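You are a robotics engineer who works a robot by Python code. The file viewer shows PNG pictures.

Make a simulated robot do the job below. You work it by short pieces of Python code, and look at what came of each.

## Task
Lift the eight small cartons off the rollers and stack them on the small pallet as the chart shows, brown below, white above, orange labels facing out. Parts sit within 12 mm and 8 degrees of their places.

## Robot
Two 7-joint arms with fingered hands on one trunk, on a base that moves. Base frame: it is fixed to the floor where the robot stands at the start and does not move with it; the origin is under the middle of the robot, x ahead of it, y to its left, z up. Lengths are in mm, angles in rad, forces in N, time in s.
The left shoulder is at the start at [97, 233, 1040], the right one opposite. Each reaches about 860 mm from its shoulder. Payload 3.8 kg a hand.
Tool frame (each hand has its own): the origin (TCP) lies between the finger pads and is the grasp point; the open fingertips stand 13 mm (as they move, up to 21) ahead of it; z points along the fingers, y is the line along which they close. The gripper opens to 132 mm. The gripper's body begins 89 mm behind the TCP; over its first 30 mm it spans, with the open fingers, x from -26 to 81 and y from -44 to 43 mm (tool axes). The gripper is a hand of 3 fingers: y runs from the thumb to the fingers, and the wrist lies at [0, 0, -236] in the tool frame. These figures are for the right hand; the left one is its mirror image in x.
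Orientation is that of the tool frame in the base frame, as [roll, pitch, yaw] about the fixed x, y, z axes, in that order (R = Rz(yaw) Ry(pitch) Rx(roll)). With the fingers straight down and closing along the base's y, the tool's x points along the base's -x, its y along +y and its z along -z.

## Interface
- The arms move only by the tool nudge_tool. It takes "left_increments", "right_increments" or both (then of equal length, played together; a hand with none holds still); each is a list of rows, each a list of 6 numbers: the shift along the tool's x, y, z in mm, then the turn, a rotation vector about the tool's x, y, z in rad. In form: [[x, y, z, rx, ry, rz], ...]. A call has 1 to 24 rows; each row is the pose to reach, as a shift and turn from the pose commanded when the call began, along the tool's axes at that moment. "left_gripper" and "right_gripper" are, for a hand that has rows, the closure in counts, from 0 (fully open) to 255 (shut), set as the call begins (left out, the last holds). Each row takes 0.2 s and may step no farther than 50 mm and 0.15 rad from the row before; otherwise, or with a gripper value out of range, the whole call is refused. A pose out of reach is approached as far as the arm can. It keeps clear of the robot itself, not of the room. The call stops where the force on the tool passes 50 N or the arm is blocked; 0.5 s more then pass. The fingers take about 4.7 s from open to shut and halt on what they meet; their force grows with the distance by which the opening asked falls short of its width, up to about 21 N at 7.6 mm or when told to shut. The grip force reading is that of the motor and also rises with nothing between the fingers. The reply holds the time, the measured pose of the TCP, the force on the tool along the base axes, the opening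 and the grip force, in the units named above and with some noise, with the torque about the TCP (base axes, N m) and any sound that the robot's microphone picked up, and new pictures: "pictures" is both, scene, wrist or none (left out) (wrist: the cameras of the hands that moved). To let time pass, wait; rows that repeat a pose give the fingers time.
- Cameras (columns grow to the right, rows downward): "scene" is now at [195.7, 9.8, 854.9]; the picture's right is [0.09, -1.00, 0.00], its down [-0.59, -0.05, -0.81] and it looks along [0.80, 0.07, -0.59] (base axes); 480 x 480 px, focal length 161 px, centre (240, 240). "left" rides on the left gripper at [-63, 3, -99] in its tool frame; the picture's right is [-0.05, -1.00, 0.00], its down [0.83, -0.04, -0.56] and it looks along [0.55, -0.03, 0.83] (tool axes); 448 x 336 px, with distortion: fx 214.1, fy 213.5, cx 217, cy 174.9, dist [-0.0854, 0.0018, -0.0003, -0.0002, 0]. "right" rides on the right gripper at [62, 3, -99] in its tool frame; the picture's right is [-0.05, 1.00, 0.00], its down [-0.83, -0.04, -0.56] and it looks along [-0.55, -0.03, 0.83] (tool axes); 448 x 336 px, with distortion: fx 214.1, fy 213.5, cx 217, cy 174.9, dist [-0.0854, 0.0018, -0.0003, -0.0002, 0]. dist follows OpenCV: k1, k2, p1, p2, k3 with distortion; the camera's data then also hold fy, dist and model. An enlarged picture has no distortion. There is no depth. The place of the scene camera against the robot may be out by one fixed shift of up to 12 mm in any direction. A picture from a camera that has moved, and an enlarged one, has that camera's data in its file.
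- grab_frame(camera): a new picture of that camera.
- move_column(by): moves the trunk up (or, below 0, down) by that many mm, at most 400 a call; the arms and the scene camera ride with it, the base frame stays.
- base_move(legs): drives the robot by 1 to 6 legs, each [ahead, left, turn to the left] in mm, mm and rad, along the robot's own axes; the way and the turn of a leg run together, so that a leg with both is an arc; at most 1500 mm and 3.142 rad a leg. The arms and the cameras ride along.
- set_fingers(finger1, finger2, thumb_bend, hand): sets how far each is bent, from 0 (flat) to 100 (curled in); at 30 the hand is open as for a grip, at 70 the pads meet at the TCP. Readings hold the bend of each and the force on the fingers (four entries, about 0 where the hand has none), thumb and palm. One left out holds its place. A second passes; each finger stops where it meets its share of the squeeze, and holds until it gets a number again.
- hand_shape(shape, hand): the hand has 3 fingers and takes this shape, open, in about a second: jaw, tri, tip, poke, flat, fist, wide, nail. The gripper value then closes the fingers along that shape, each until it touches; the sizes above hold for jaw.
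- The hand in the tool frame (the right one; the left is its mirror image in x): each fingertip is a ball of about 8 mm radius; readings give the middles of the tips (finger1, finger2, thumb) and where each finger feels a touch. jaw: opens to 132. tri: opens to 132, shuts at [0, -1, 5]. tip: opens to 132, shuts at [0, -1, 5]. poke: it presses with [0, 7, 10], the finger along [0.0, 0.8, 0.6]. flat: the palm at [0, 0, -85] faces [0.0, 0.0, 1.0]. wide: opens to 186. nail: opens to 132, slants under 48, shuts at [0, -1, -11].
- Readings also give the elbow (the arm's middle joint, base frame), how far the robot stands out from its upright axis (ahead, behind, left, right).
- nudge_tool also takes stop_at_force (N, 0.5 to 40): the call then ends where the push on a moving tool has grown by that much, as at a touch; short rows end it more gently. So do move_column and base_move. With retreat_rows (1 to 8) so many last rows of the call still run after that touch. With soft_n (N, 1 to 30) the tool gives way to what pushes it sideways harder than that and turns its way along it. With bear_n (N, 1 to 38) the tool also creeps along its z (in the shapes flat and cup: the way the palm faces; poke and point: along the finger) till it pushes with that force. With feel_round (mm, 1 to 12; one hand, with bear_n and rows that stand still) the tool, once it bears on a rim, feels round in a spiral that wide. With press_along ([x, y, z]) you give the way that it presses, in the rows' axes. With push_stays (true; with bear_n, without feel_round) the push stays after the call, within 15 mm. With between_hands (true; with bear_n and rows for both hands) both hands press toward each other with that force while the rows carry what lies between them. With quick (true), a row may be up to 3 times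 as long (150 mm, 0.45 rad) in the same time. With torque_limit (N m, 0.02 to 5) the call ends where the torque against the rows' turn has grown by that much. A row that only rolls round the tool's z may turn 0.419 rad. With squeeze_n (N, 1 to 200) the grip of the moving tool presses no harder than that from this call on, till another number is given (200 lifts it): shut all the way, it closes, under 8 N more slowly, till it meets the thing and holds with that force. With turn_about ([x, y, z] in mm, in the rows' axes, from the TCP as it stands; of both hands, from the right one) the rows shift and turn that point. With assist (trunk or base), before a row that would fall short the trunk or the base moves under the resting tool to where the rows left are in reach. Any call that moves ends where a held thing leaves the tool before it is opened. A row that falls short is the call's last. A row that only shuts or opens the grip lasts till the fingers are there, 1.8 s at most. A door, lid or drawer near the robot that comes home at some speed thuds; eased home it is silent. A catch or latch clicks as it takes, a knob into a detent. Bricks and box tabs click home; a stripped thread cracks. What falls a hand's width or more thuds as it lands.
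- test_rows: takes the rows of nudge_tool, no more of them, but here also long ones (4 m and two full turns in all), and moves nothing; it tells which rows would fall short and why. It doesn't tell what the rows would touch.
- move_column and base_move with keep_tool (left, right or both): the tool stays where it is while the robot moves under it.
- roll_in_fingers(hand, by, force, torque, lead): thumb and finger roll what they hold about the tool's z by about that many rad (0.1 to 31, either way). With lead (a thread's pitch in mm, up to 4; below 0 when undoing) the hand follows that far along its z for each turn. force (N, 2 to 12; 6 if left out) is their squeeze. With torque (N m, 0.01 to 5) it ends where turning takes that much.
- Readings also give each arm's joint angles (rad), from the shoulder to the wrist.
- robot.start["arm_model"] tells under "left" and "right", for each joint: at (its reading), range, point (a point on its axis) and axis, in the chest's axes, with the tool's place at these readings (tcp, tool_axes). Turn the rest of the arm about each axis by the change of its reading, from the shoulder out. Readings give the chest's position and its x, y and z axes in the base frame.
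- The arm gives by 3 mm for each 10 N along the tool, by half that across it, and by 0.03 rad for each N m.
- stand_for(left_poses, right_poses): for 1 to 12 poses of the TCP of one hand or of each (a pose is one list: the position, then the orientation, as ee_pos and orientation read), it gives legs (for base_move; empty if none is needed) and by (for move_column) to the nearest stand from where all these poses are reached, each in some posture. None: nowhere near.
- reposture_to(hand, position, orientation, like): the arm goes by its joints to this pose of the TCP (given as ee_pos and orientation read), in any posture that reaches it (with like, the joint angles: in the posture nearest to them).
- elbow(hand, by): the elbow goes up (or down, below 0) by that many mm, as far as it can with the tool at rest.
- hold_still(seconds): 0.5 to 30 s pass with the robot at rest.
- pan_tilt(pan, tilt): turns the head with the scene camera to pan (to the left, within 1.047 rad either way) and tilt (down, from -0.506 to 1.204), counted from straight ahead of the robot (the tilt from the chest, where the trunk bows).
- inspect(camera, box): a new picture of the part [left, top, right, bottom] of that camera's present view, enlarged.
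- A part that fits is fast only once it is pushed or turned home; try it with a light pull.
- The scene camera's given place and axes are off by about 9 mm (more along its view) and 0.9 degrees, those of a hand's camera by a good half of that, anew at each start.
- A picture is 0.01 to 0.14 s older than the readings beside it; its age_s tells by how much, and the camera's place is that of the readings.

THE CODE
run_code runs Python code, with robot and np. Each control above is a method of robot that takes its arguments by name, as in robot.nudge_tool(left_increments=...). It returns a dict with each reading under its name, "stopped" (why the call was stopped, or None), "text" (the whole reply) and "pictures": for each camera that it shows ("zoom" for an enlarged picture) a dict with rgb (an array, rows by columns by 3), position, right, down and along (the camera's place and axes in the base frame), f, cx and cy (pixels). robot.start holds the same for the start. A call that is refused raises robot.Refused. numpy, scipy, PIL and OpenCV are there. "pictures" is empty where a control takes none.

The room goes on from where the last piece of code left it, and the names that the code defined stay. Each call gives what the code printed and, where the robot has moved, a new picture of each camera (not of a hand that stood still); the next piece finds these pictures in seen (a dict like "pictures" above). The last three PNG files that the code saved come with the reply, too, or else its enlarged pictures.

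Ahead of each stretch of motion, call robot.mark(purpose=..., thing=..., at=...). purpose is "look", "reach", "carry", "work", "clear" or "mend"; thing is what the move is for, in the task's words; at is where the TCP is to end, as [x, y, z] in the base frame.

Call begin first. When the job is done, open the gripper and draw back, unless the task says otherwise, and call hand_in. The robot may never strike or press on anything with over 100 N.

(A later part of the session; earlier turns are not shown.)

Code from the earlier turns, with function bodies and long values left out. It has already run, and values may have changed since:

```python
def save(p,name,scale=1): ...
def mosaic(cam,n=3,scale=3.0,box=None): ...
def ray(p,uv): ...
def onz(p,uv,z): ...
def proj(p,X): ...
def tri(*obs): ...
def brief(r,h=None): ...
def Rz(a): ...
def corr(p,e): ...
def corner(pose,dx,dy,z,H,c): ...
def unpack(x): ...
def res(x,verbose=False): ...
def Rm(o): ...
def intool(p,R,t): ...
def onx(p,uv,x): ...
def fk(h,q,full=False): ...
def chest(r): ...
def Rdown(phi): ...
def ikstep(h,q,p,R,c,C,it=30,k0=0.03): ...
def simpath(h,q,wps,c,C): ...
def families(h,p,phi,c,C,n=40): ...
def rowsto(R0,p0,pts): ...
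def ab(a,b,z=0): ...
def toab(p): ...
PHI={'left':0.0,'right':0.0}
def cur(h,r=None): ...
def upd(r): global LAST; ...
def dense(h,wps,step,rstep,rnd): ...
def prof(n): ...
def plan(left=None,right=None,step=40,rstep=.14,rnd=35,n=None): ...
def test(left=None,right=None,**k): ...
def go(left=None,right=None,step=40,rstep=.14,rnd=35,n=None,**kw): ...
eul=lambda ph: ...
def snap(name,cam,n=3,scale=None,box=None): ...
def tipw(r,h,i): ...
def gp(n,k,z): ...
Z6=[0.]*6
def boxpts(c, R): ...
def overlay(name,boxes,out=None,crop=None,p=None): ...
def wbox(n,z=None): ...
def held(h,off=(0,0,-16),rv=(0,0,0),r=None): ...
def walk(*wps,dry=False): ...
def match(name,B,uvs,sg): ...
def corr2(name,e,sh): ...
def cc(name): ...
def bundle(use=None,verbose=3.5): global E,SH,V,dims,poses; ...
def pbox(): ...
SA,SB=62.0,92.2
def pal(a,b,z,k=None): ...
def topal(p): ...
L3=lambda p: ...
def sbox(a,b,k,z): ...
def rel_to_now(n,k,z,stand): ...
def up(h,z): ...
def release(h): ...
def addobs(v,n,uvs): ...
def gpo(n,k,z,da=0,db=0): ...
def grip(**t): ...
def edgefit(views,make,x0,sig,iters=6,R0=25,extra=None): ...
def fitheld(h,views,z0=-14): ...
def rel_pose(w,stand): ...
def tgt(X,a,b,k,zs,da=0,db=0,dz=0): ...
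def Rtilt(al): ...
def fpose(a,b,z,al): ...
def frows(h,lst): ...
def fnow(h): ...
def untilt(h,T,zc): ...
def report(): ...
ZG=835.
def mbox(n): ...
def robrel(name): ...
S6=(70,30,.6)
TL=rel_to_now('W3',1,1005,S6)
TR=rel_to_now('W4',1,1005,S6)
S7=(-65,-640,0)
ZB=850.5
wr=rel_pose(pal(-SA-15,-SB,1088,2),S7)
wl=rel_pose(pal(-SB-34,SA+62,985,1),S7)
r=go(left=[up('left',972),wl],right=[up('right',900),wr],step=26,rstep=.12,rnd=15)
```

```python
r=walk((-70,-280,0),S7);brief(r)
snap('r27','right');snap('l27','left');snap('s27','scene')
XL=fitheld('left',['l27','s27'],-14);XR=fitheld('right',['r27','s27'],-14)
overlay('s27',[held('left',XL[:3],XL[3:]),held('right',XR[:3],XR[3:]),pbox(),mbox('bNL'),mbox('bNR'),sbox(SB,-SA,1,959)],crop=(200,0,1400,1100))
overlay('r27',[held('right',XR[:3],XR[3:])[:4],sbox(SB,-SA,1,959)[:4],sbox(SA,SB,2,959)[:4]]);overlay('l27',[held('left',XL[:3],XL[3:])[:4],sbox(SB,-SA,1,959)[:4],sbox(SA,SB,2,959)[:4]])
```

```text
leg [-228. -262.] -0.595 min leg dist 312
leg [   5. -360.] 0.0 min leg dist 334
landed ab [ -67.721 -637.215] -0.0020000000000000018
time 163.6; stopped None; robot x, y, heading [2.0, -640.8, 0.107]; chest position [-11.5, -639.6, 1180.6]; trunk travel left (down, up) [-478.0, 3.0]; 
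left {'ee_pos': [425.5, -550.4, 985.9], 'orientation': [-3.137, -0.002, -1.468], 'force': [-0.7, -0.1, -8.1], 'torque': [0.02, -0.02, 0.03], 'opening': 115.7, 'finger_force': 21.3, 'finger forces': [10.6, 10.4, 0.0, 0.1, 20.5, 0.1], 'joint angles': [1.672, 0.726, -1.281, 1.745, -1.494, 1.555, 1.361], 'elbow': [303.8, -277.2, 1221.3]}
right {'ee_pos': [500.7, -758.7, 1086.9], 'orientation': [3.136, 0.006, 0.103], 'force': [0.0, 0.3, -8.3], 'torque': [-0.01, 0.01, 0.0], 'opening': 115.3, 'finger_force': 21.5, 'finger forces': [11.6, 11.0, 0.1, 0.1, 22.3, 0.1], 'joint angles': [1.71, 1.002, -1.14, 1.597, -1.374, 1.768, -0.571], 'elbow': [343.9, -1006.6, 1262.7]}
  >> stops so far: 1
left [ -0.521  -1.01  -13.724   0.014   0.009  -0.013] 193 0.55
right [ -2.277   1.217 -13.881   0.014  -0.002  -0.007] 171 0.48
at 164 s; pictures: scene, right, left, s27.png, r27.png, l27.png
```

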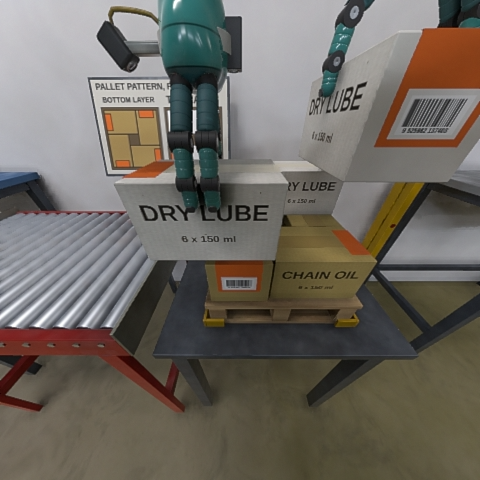

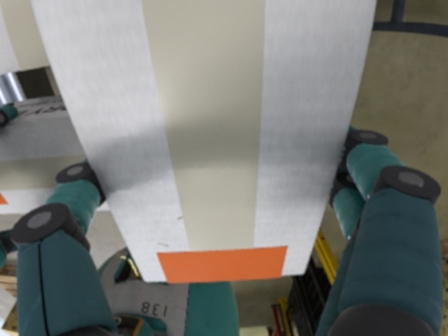

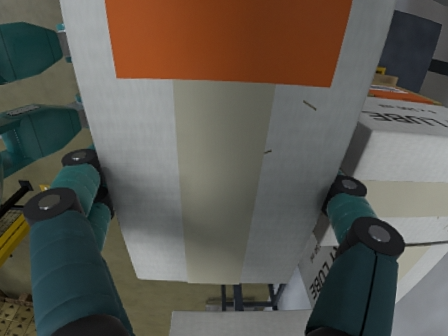

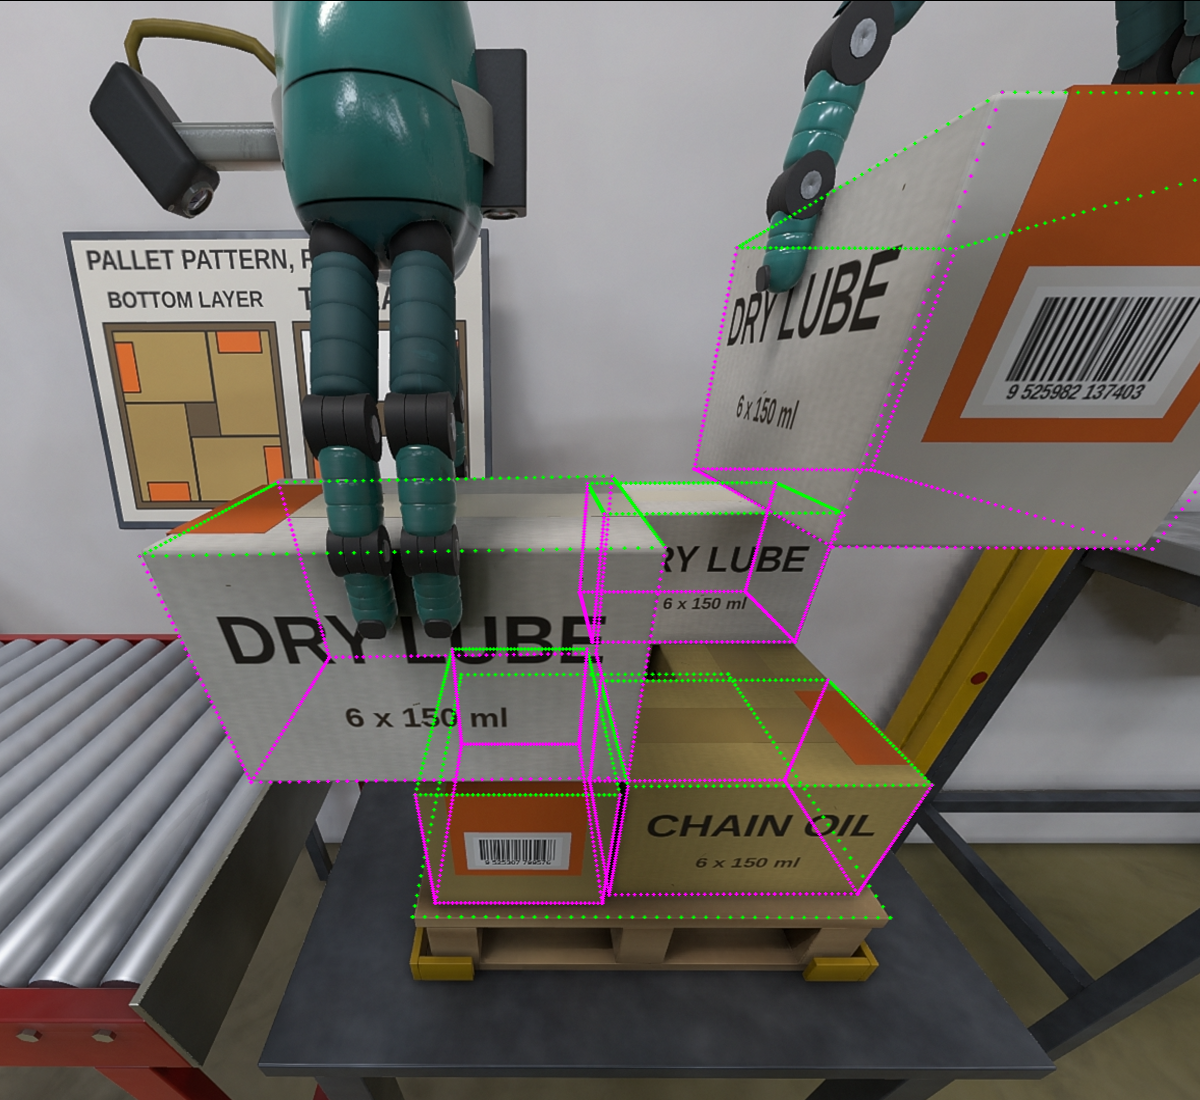

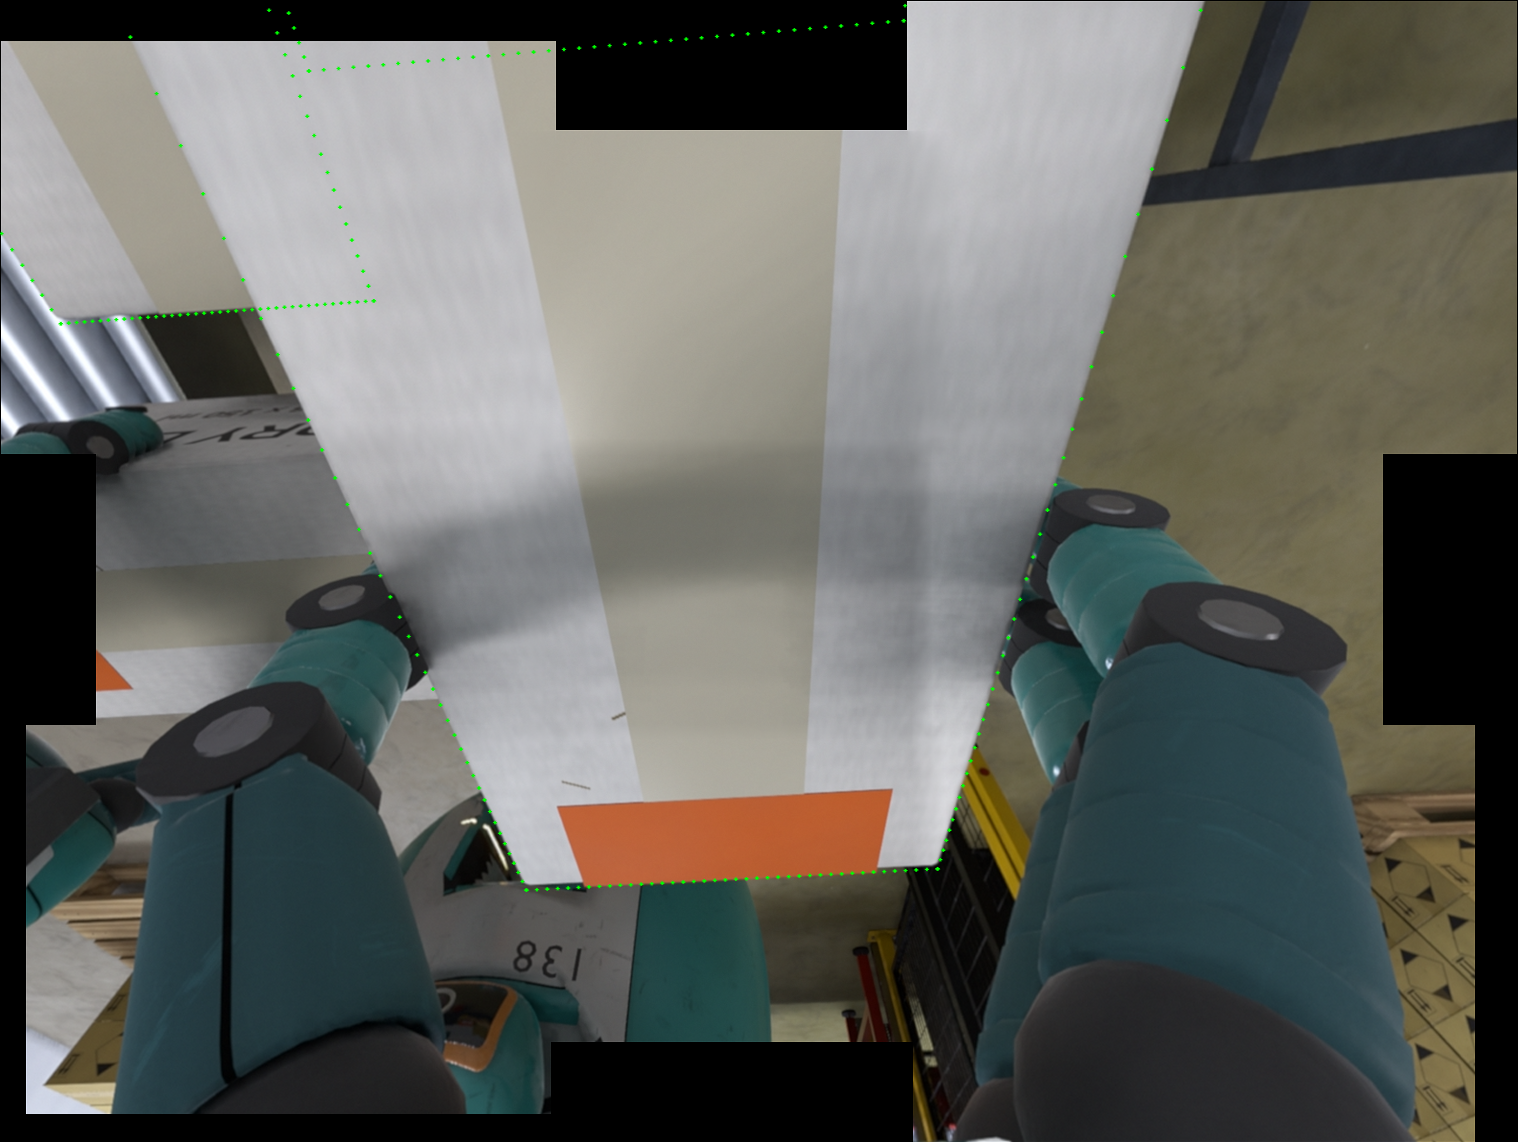

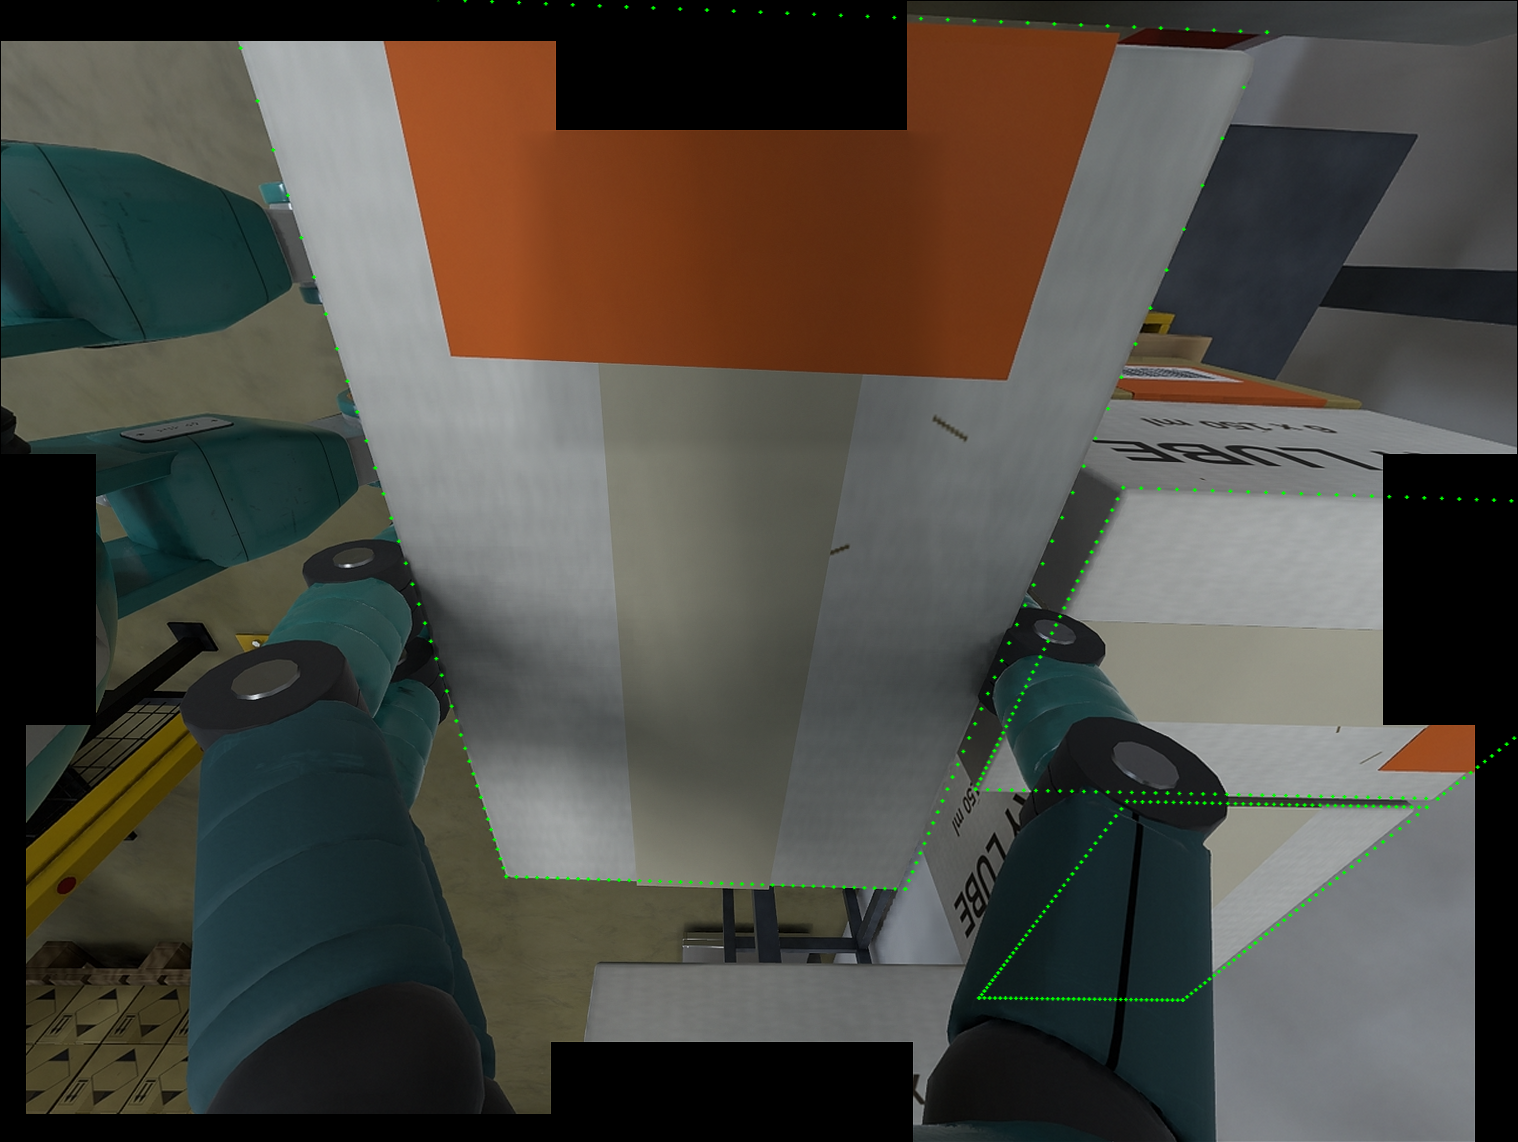

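```python
XR=np.array([-1.5,1.0,-13.9,.014,-.002,-.006]);XL=np.array([0,-.7,-13.7,.01,.004,-.012])
robot.mark(purpose="carry",thing="white carton to the near right place, top layer",at=L3(tgt(XR,-SA,-SB,2,ZB)))
r=go(right=[tgt(XR,-SA,-SB,2,ZB,da=-12,dz=45),tgt(XR,-SA,-SB,2,ZB,da=-2,dz=13),tgt(XR,-SA,-SB,2,ZB,da=-1,dz=6)],step=24,rnd=15);print(topal(r['right_ee_pos']),r['right_force'])
assert not r['stopped']
r=go(right=[tgt(XR,-SA+.5,-SB,2,ZB,dz=-3.5)],step=3,stop_at_force=9);brief(r,'right');print(topal(r['right_ee_pos']))
snap('s28','scene',2,4,[140,100,420,360]);overlay('s28',[sbox(-SA,-SB,2,959)])
snap('l28','left');overlay('l28',[sbox(-SA,-SB,2,959)[:4]],crop=(400,600,1400,1140))
```

```text
[-60.714 -92.444 951.8  ] [-0.2, 0.0, -8.0]
time 168.2; stopped stopped in row 6 (right hand): the force on the tool changed by as much as was asked; the commanded pose now lies on the row's line, as far along as the tool got; robot x, y, heading [2.1, -641.2, 0.107]; chest position [-9.9, -640.5, 1180.1]; trunk travel left (down, up) [-478.0, 3.0]; 
right {'ee_pos': [519.3, -765.3, 945.5], 'orientation': [3.127, 0.003, 0.103], 'force': [-2.3, 0.1, -4.5], 'torque': [-0.19, -0.03, 0.01], 'opening': 114.6, 'finger_force': 21.4, 'finger forces': [11.3, 10.7, 0.0, 0.1, 21.5, 0.0], 'joint angles': [1.489, 0.942, -1.234, 1.6, -1.576, 1.548, -0.6], 'elbow': [349.4, -1009.1, 1194.4]}
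  >> right joints allow a turn about the tool's z of: [3.491, -2.269]
  >> stops so far: 1
  >> stopped in row 6 (right hand): the force on the tool changed by as much as was asked; the commanded pose now lies on the row's line, as far along as the tool got
[-60.571 -93.868 945.5  ]
at 168 s; pictures: scene, right, s28.png, l28.png
```

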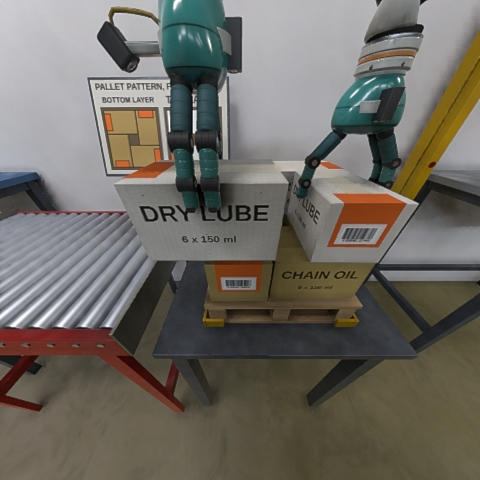

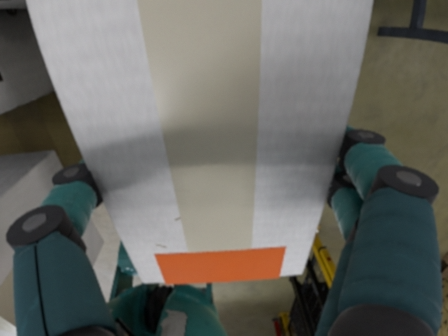

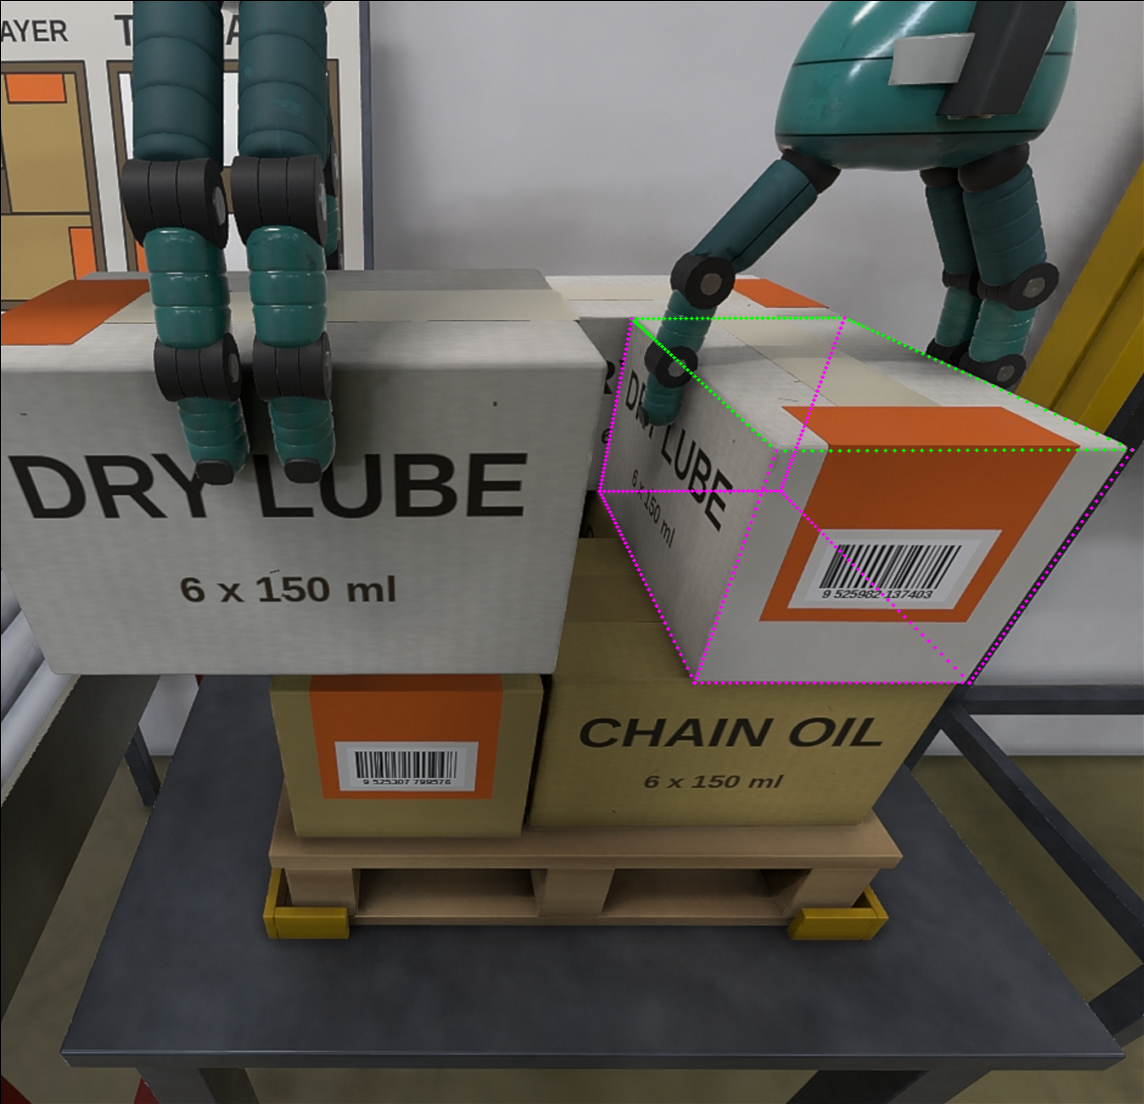

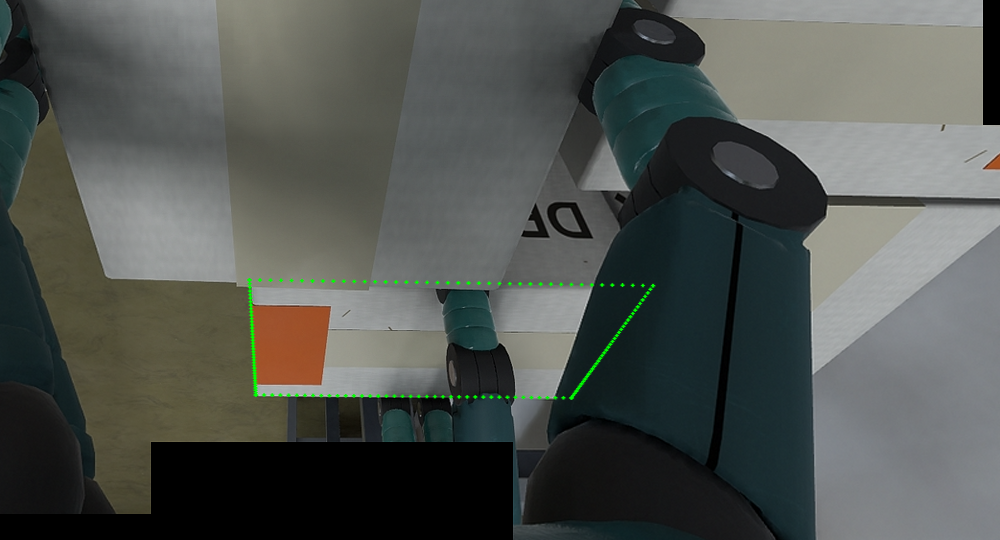

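```python
wr=pal(-50,-225,1085,1)
robot.mark(purpose="clear",thing="white carton on the near right place",at=L3(wr))
r=release('right');print(r['right_fingertips'],r['right_finger forces']);assert r['right_opening']>127
r=go(right=[up('right',1000),wr],step=30,rnd=15,right_gripper=0);brief(r,'right')
robot.mark(purpose="carry",thing="white carton to the near left place, top layer",at=L3(tgt(XL,-SB,SA,1,ZB,da=-24)))
r=go(left=[tgt(XL,-SB,SA,1,ZB,da=-25,db=12,dz=15),tgt(XL,-SB,SA,1,ZB,da=-24,db=2,dz=6)],step=15,rnd=10);print(topal(r['left_ee_pos']),r['left_force'])
assert not r['stopped']
r=go(left=[tgt(XL,-SB,SA,1,ZB,da=-24,db=.5,dz=-3.5)],step=3,stop_at_force=9);brief(r,'left');print(topal(r['left_ee_pos']))
snap('s29','scene',2,4,[130,100,410,360]);overlay('s29',[sbox(-SB-24,SA,1,959)])
snap('r29','right');overlay('r29',[b[:4] for b in [sbox(-SA,-SB,2,959),sbox(-SB-24,SA,1,959),sbox(SB,-SA,1,959),sbox(SA,SB,2,959)]])
```

```text
[[11.7, 74.0, 5.7], [-11.8, 72.5, 5.5], [0.6, -74.6, 3.7]] [0.0, 0.0, 0.1, 0.0, 0.2, 0.1]
time 173.9; stopped None; robot x, y, heading [2.1, -641.1, 0.107]; chest position [-10.2, -641.7, 1182.2]; trunk travel left (down, up) [-478.0, 4.0]; 
right {'ee_pos': [543.5, -893.8, 1085.3], 'orientation': [-3.14, 0.005, -1.456], 'force': [0.0, 0.3, 0.6], 'torque': [0.01, 0.0, 0.0], 'opening': 131.2, 'finger_force': 0.1, 'finger forces': [0.1, 0.0, 0.0, 0.0, 0.0, 0.0], 'joint angles': [1.632, 1.22, -1.15, 1.457, -1.4, 1.756, 0.616], 'elbow': [305.3, -1066.6, 1260.2]}
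  >> right joints allow a turn about the tool's z of: [2.443, -3.491]
  >> stops so far: 1
[-117.797   65.25   949.5  ] [0.7, -0.5, -7.9]
time 177.8; stopped None; robot x, y, heading [2.1, -641.1, 0.107]; chest position [-10.4, -641.5, 1182.3]; trunk travel left (down, up) [-478.0, 4.0]; 
left {'ee_pos': [445.0, -614.2, 945.7], 'orientation': [3.133, -0.002, -1.477], 'force': [1.3, 1.4, -1.9], 'torque': [-0.01, 0.06, -0.03], 'opening': 115.2, 'finger_force': 20.9, 'finger forces': [10.0, 10.7, 0.1, 0.0, 22.0, 0.0], 'joint angles': [1.663, 0.504, -1.33, 1.527, -1.55, 1.511, 1.344], 'elbow': [325.0, -342.9, 1198.9]}
  >> left joints allow a turn about the tool's z of: [4.363, -1.571]
  >> stops so far: 1
[-117.676   64.532  945.7  ]
at 178 s; pictures: scene, right, left, s29.png, r29.png
```

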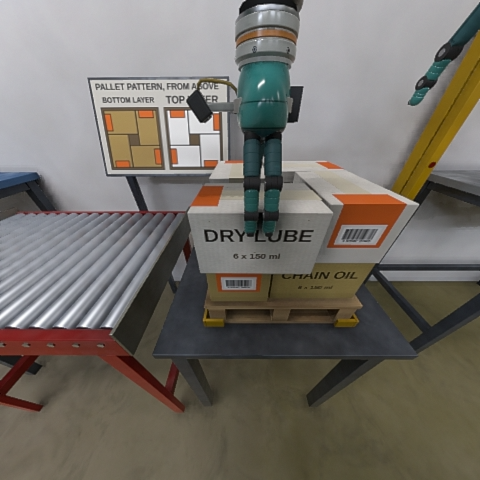

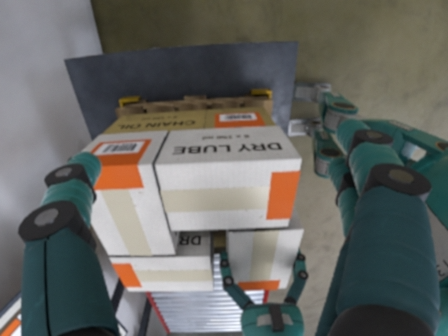

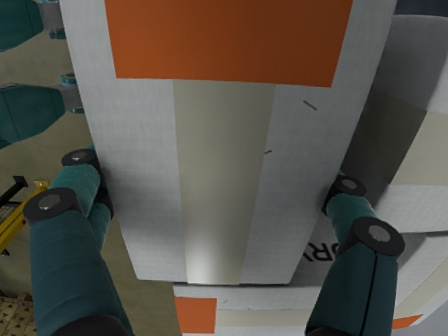

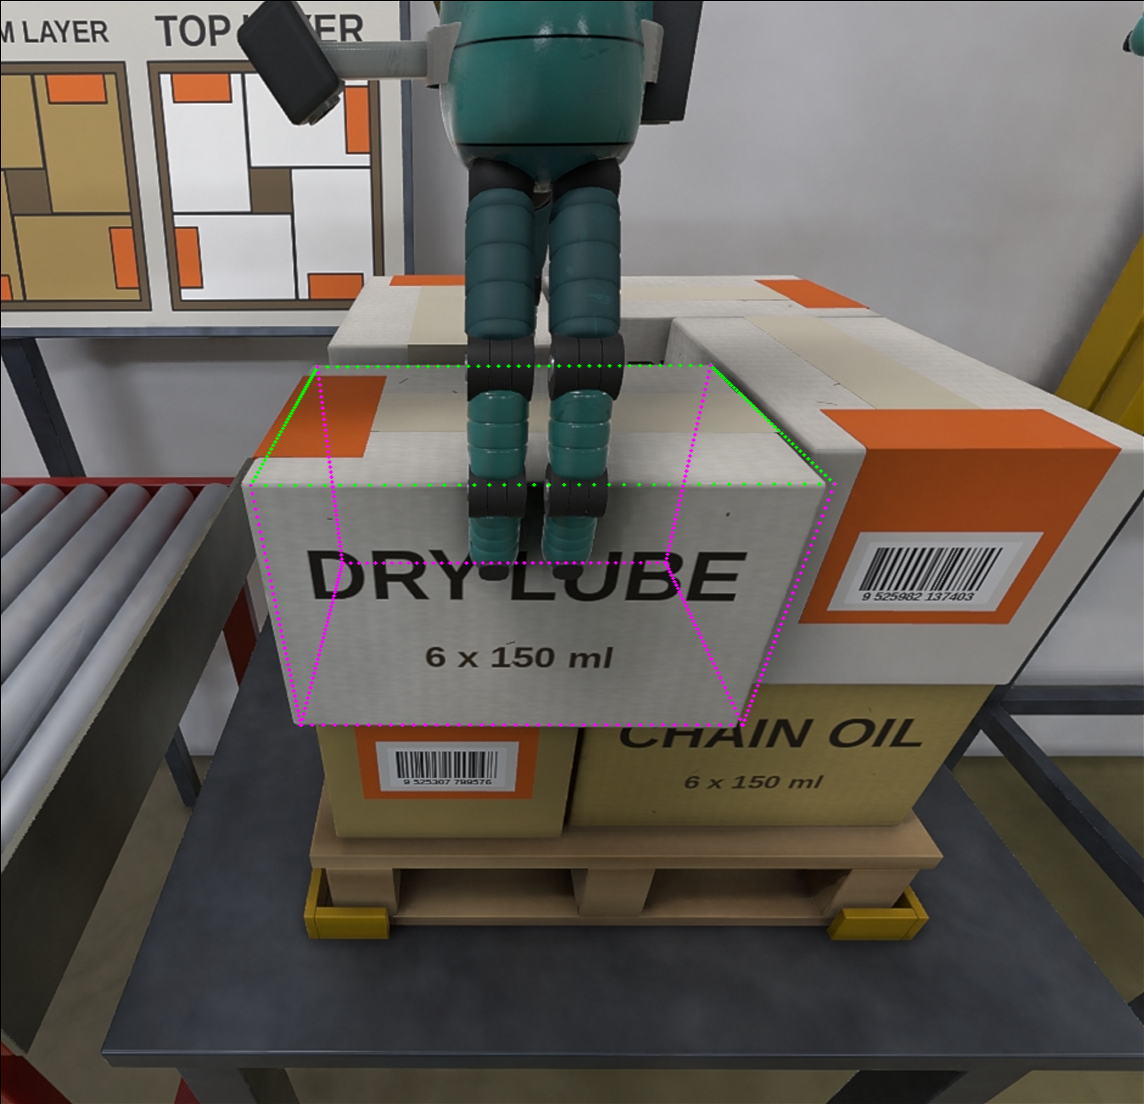

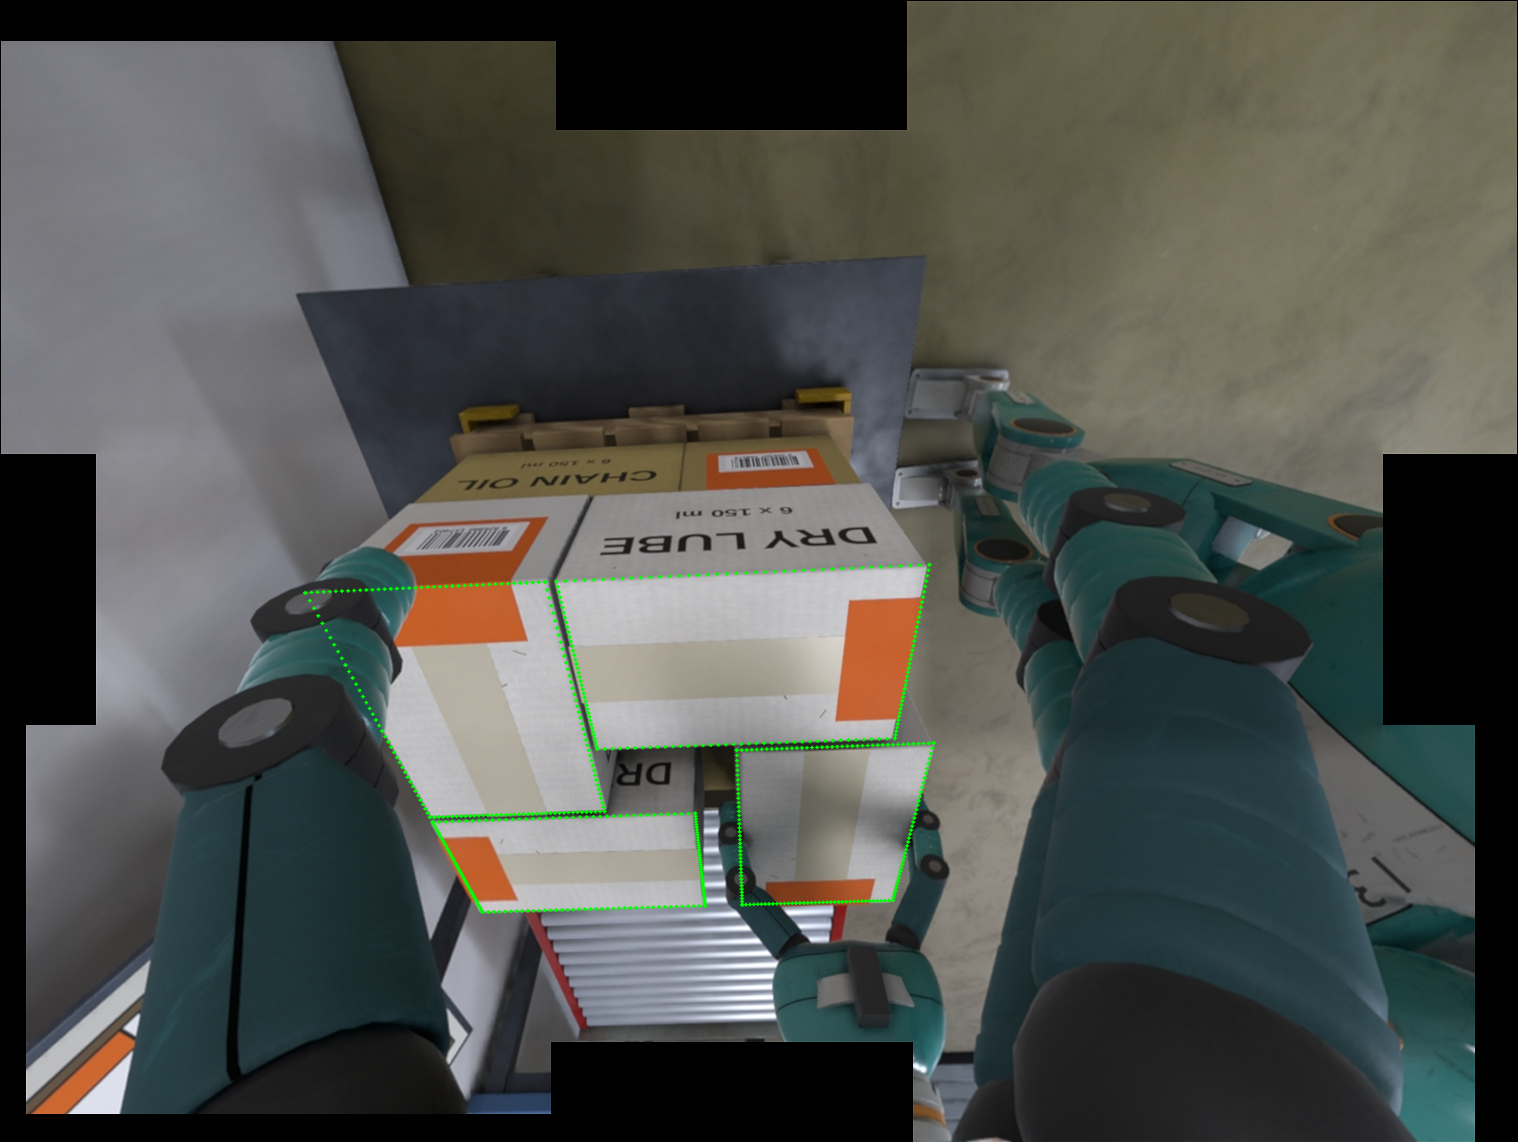

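```python
robot.mark(purpose="work",thing="push the white carton home on the near left place",at=L3(fpose(-157,SA+1.5,929,.36)[0]))
r=release('left');print(r['left_fingertips']);assert r['left_opening']>127
FT=np.mean(r['left_fingertips'][:2],0)
F=fnow('left');print(F)
lst=[(F[0]+da,F[1],F[2]+(929-F[2])*u,al) for da,u,al in [(0,0,.04),(0,.0,.12),(0,.2,.21),(0,.55,.29),(1,.9,.34),(2,1,.36)]]
r=upd(robot.nudge_tool(**frows('left',lst)));brief(r,'left');F=fnow('left');print(F,topal(tipw(r,'left',2)))
assert not r['stopped'] and topal(tipw(r,'left',2))[2]>972
FT=np.mean(r['left_fingertips'][:2],0)
lst=[(a,SA+1.5,929,.36) for a in np.linspace(F[0],-157.2,9)[1:]]
r=upd(robot.nudge_tool(**frows('left',lst),stop_at_force=12));brief(r,'left');print(fnow('left'))
snap('r30','right');overlay('r30',[b[:4] for b in [sbox(-SA,-SB,2,959),sbox(-SB,SA,1,959),sbox(SB,-SA,1,959),sbox(SA,SB,2,959)]],crop=(350,350,1100,1050))
```

```text
[[-11.8, 74.3, 5.3], [12.8, 74.4, 5.2], [-0.3, -74.5, 4.0]]
[-192.174   65.04   940.867]
time 181.1; stopped None; robot x, y, heading [2.1, -641.1, 0.107]; chest position [-10.7, -641.7, 1182.2]; trunk travel left (down, up) [-478.0, 3.0]; 
left {'ee_pos': [440.7, -616.2, 957.7], 'orientation': [-2.784, 0.003, -1.461], 'force': [0.1, 0.0, -0.1], 'torque': [-0.02, 0.0, -0.01], 'opening': 131.6, 'finger_force': 0.0, 'finger forces': [0.1, 0.0, 0.0, 0.1, 0.0, 0.0], 'joint angles': [1.724, 0.559, -1.412, 1.868, -1.887, 1.47, 1.705], 'elbow': [322.7, -331.4, 1220.2]}
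  >> left joints allow a turn about the tool's z of: [4.712, -1.571]
  >> stops so far: 1
[-189.981   62.695  926.757] [-50.983  63.168 980.03 ]
time 183.2; stopped None; robot x, y, heading [2.1, -641.1, 0.107]; chest position [-11.9, -639.9, 1181.0]; trunk travel left (down, up) [-478.0, 3.0]; 
left {'ee_pos': [470.5, -611.6, 958.0], 'orientation': [-2.781, -0.003, -1.462], 'force': [-4.2, -0.2, 0.5], 'torque': [-0.02, 0.09, -0.05], 'opening': 131.3, 'finger_force': 0.0, 'finger forces': [1.7, 2.1, 0.0, 0.0, 0.0, 0.1], 'joint angles': [1.717, 0.56, -1.405, 1.768, -1.883, 1.436, 1.606], 'elbow': [324.9, -328.6, 1218.4]}
  >> left joints allow a turn about the tool's z of: [4.538, -1.745]
  >> stops so far: 1
[-159.762   63.847  926.856]
at 183 s; pictures: scene, left, r30.png
```

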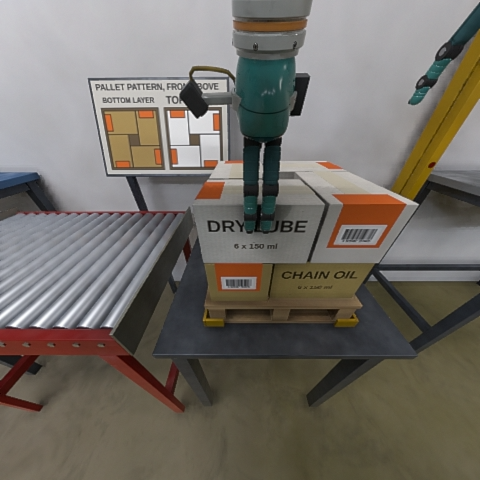

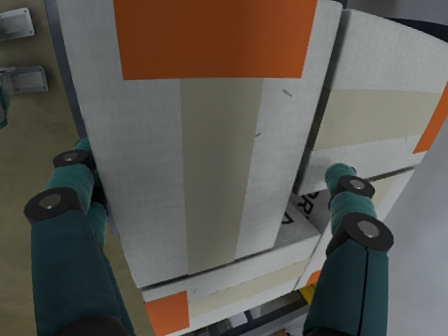

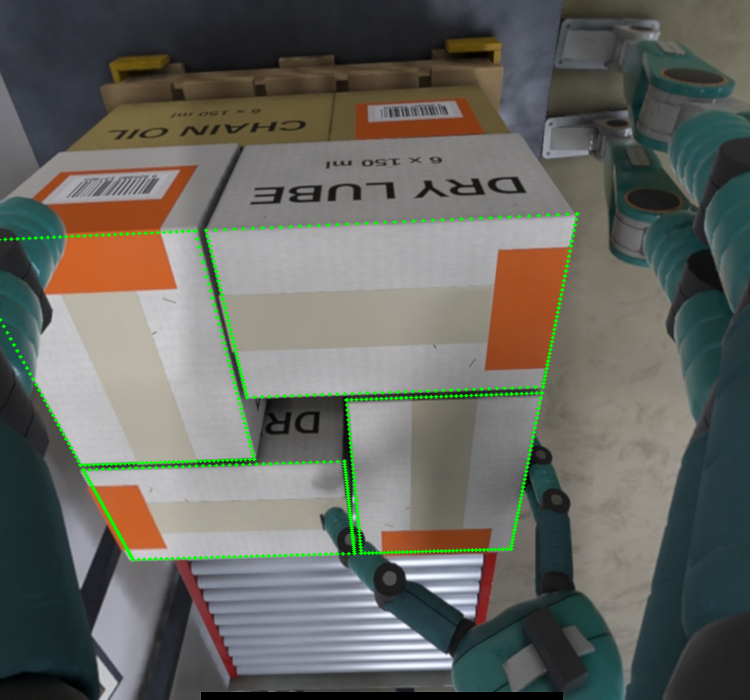

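```python
wl=pal(-50,235,1085,1)
robot.mark(purpose="clear",thing="white carton on the near left place",at=L3(wl))
r=untilt('left',wl,1020);brief(r)
snap('r31','right');snap('l31','left');snap('s31','scene',2,4,[150,100,430,360])
```

```text
time 186.3; stopped None; robot x, y, heading [2.1, -641.1, 0.107]; chest position [-11.5, -639.9, 1181.0]; trunk travel left (down, up) [-478.0, 3.0]; 
left {'ee_pos': [495.3, -437.0, 1088.0], 'orientation': [-3.141, -0.001, -1.46], 'force': [-0.1, -0.3, -0.2], 'torque': [0.0, 0.03, 0.0], 'opening': 131.5, 'finger_force': 0.1, 'finger forces': [0.1, 0.1, 0.0, 0.0, 0.1, 0.0], 'joint angles': [1.763, 0.901, -1.201, 1.447, -1.386, 1.738, 0.953], 'elbow': [279.5, -237.5, 1266.2]}
right {'ee_pos': [543.5, -893.2, 1085.4], 'orientation': [-3.137, 0.004, -1.452], 'force': [0.3, -0.5, -0.1], 'torque': [0.01, 0.04, -0.01], 'opening': 131.2, 'finger_force': 0.1, 'finger forces': [0.0, 0.1, 0.0, 0.0, 0.0, 0.1], 'joint angles': [1.632, 1.22, -1.15, 1.459, -1.401, 1.756, 0.614], 'elbow': [304.7, -1066.1, 1260.2]}
  >> left joints allow a turn about the tool's z of: [3.84, -2.094]
  >> stops so far: 1
at 186 s; pictures: scene, left, r31.png, l31.png, s31.png
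```

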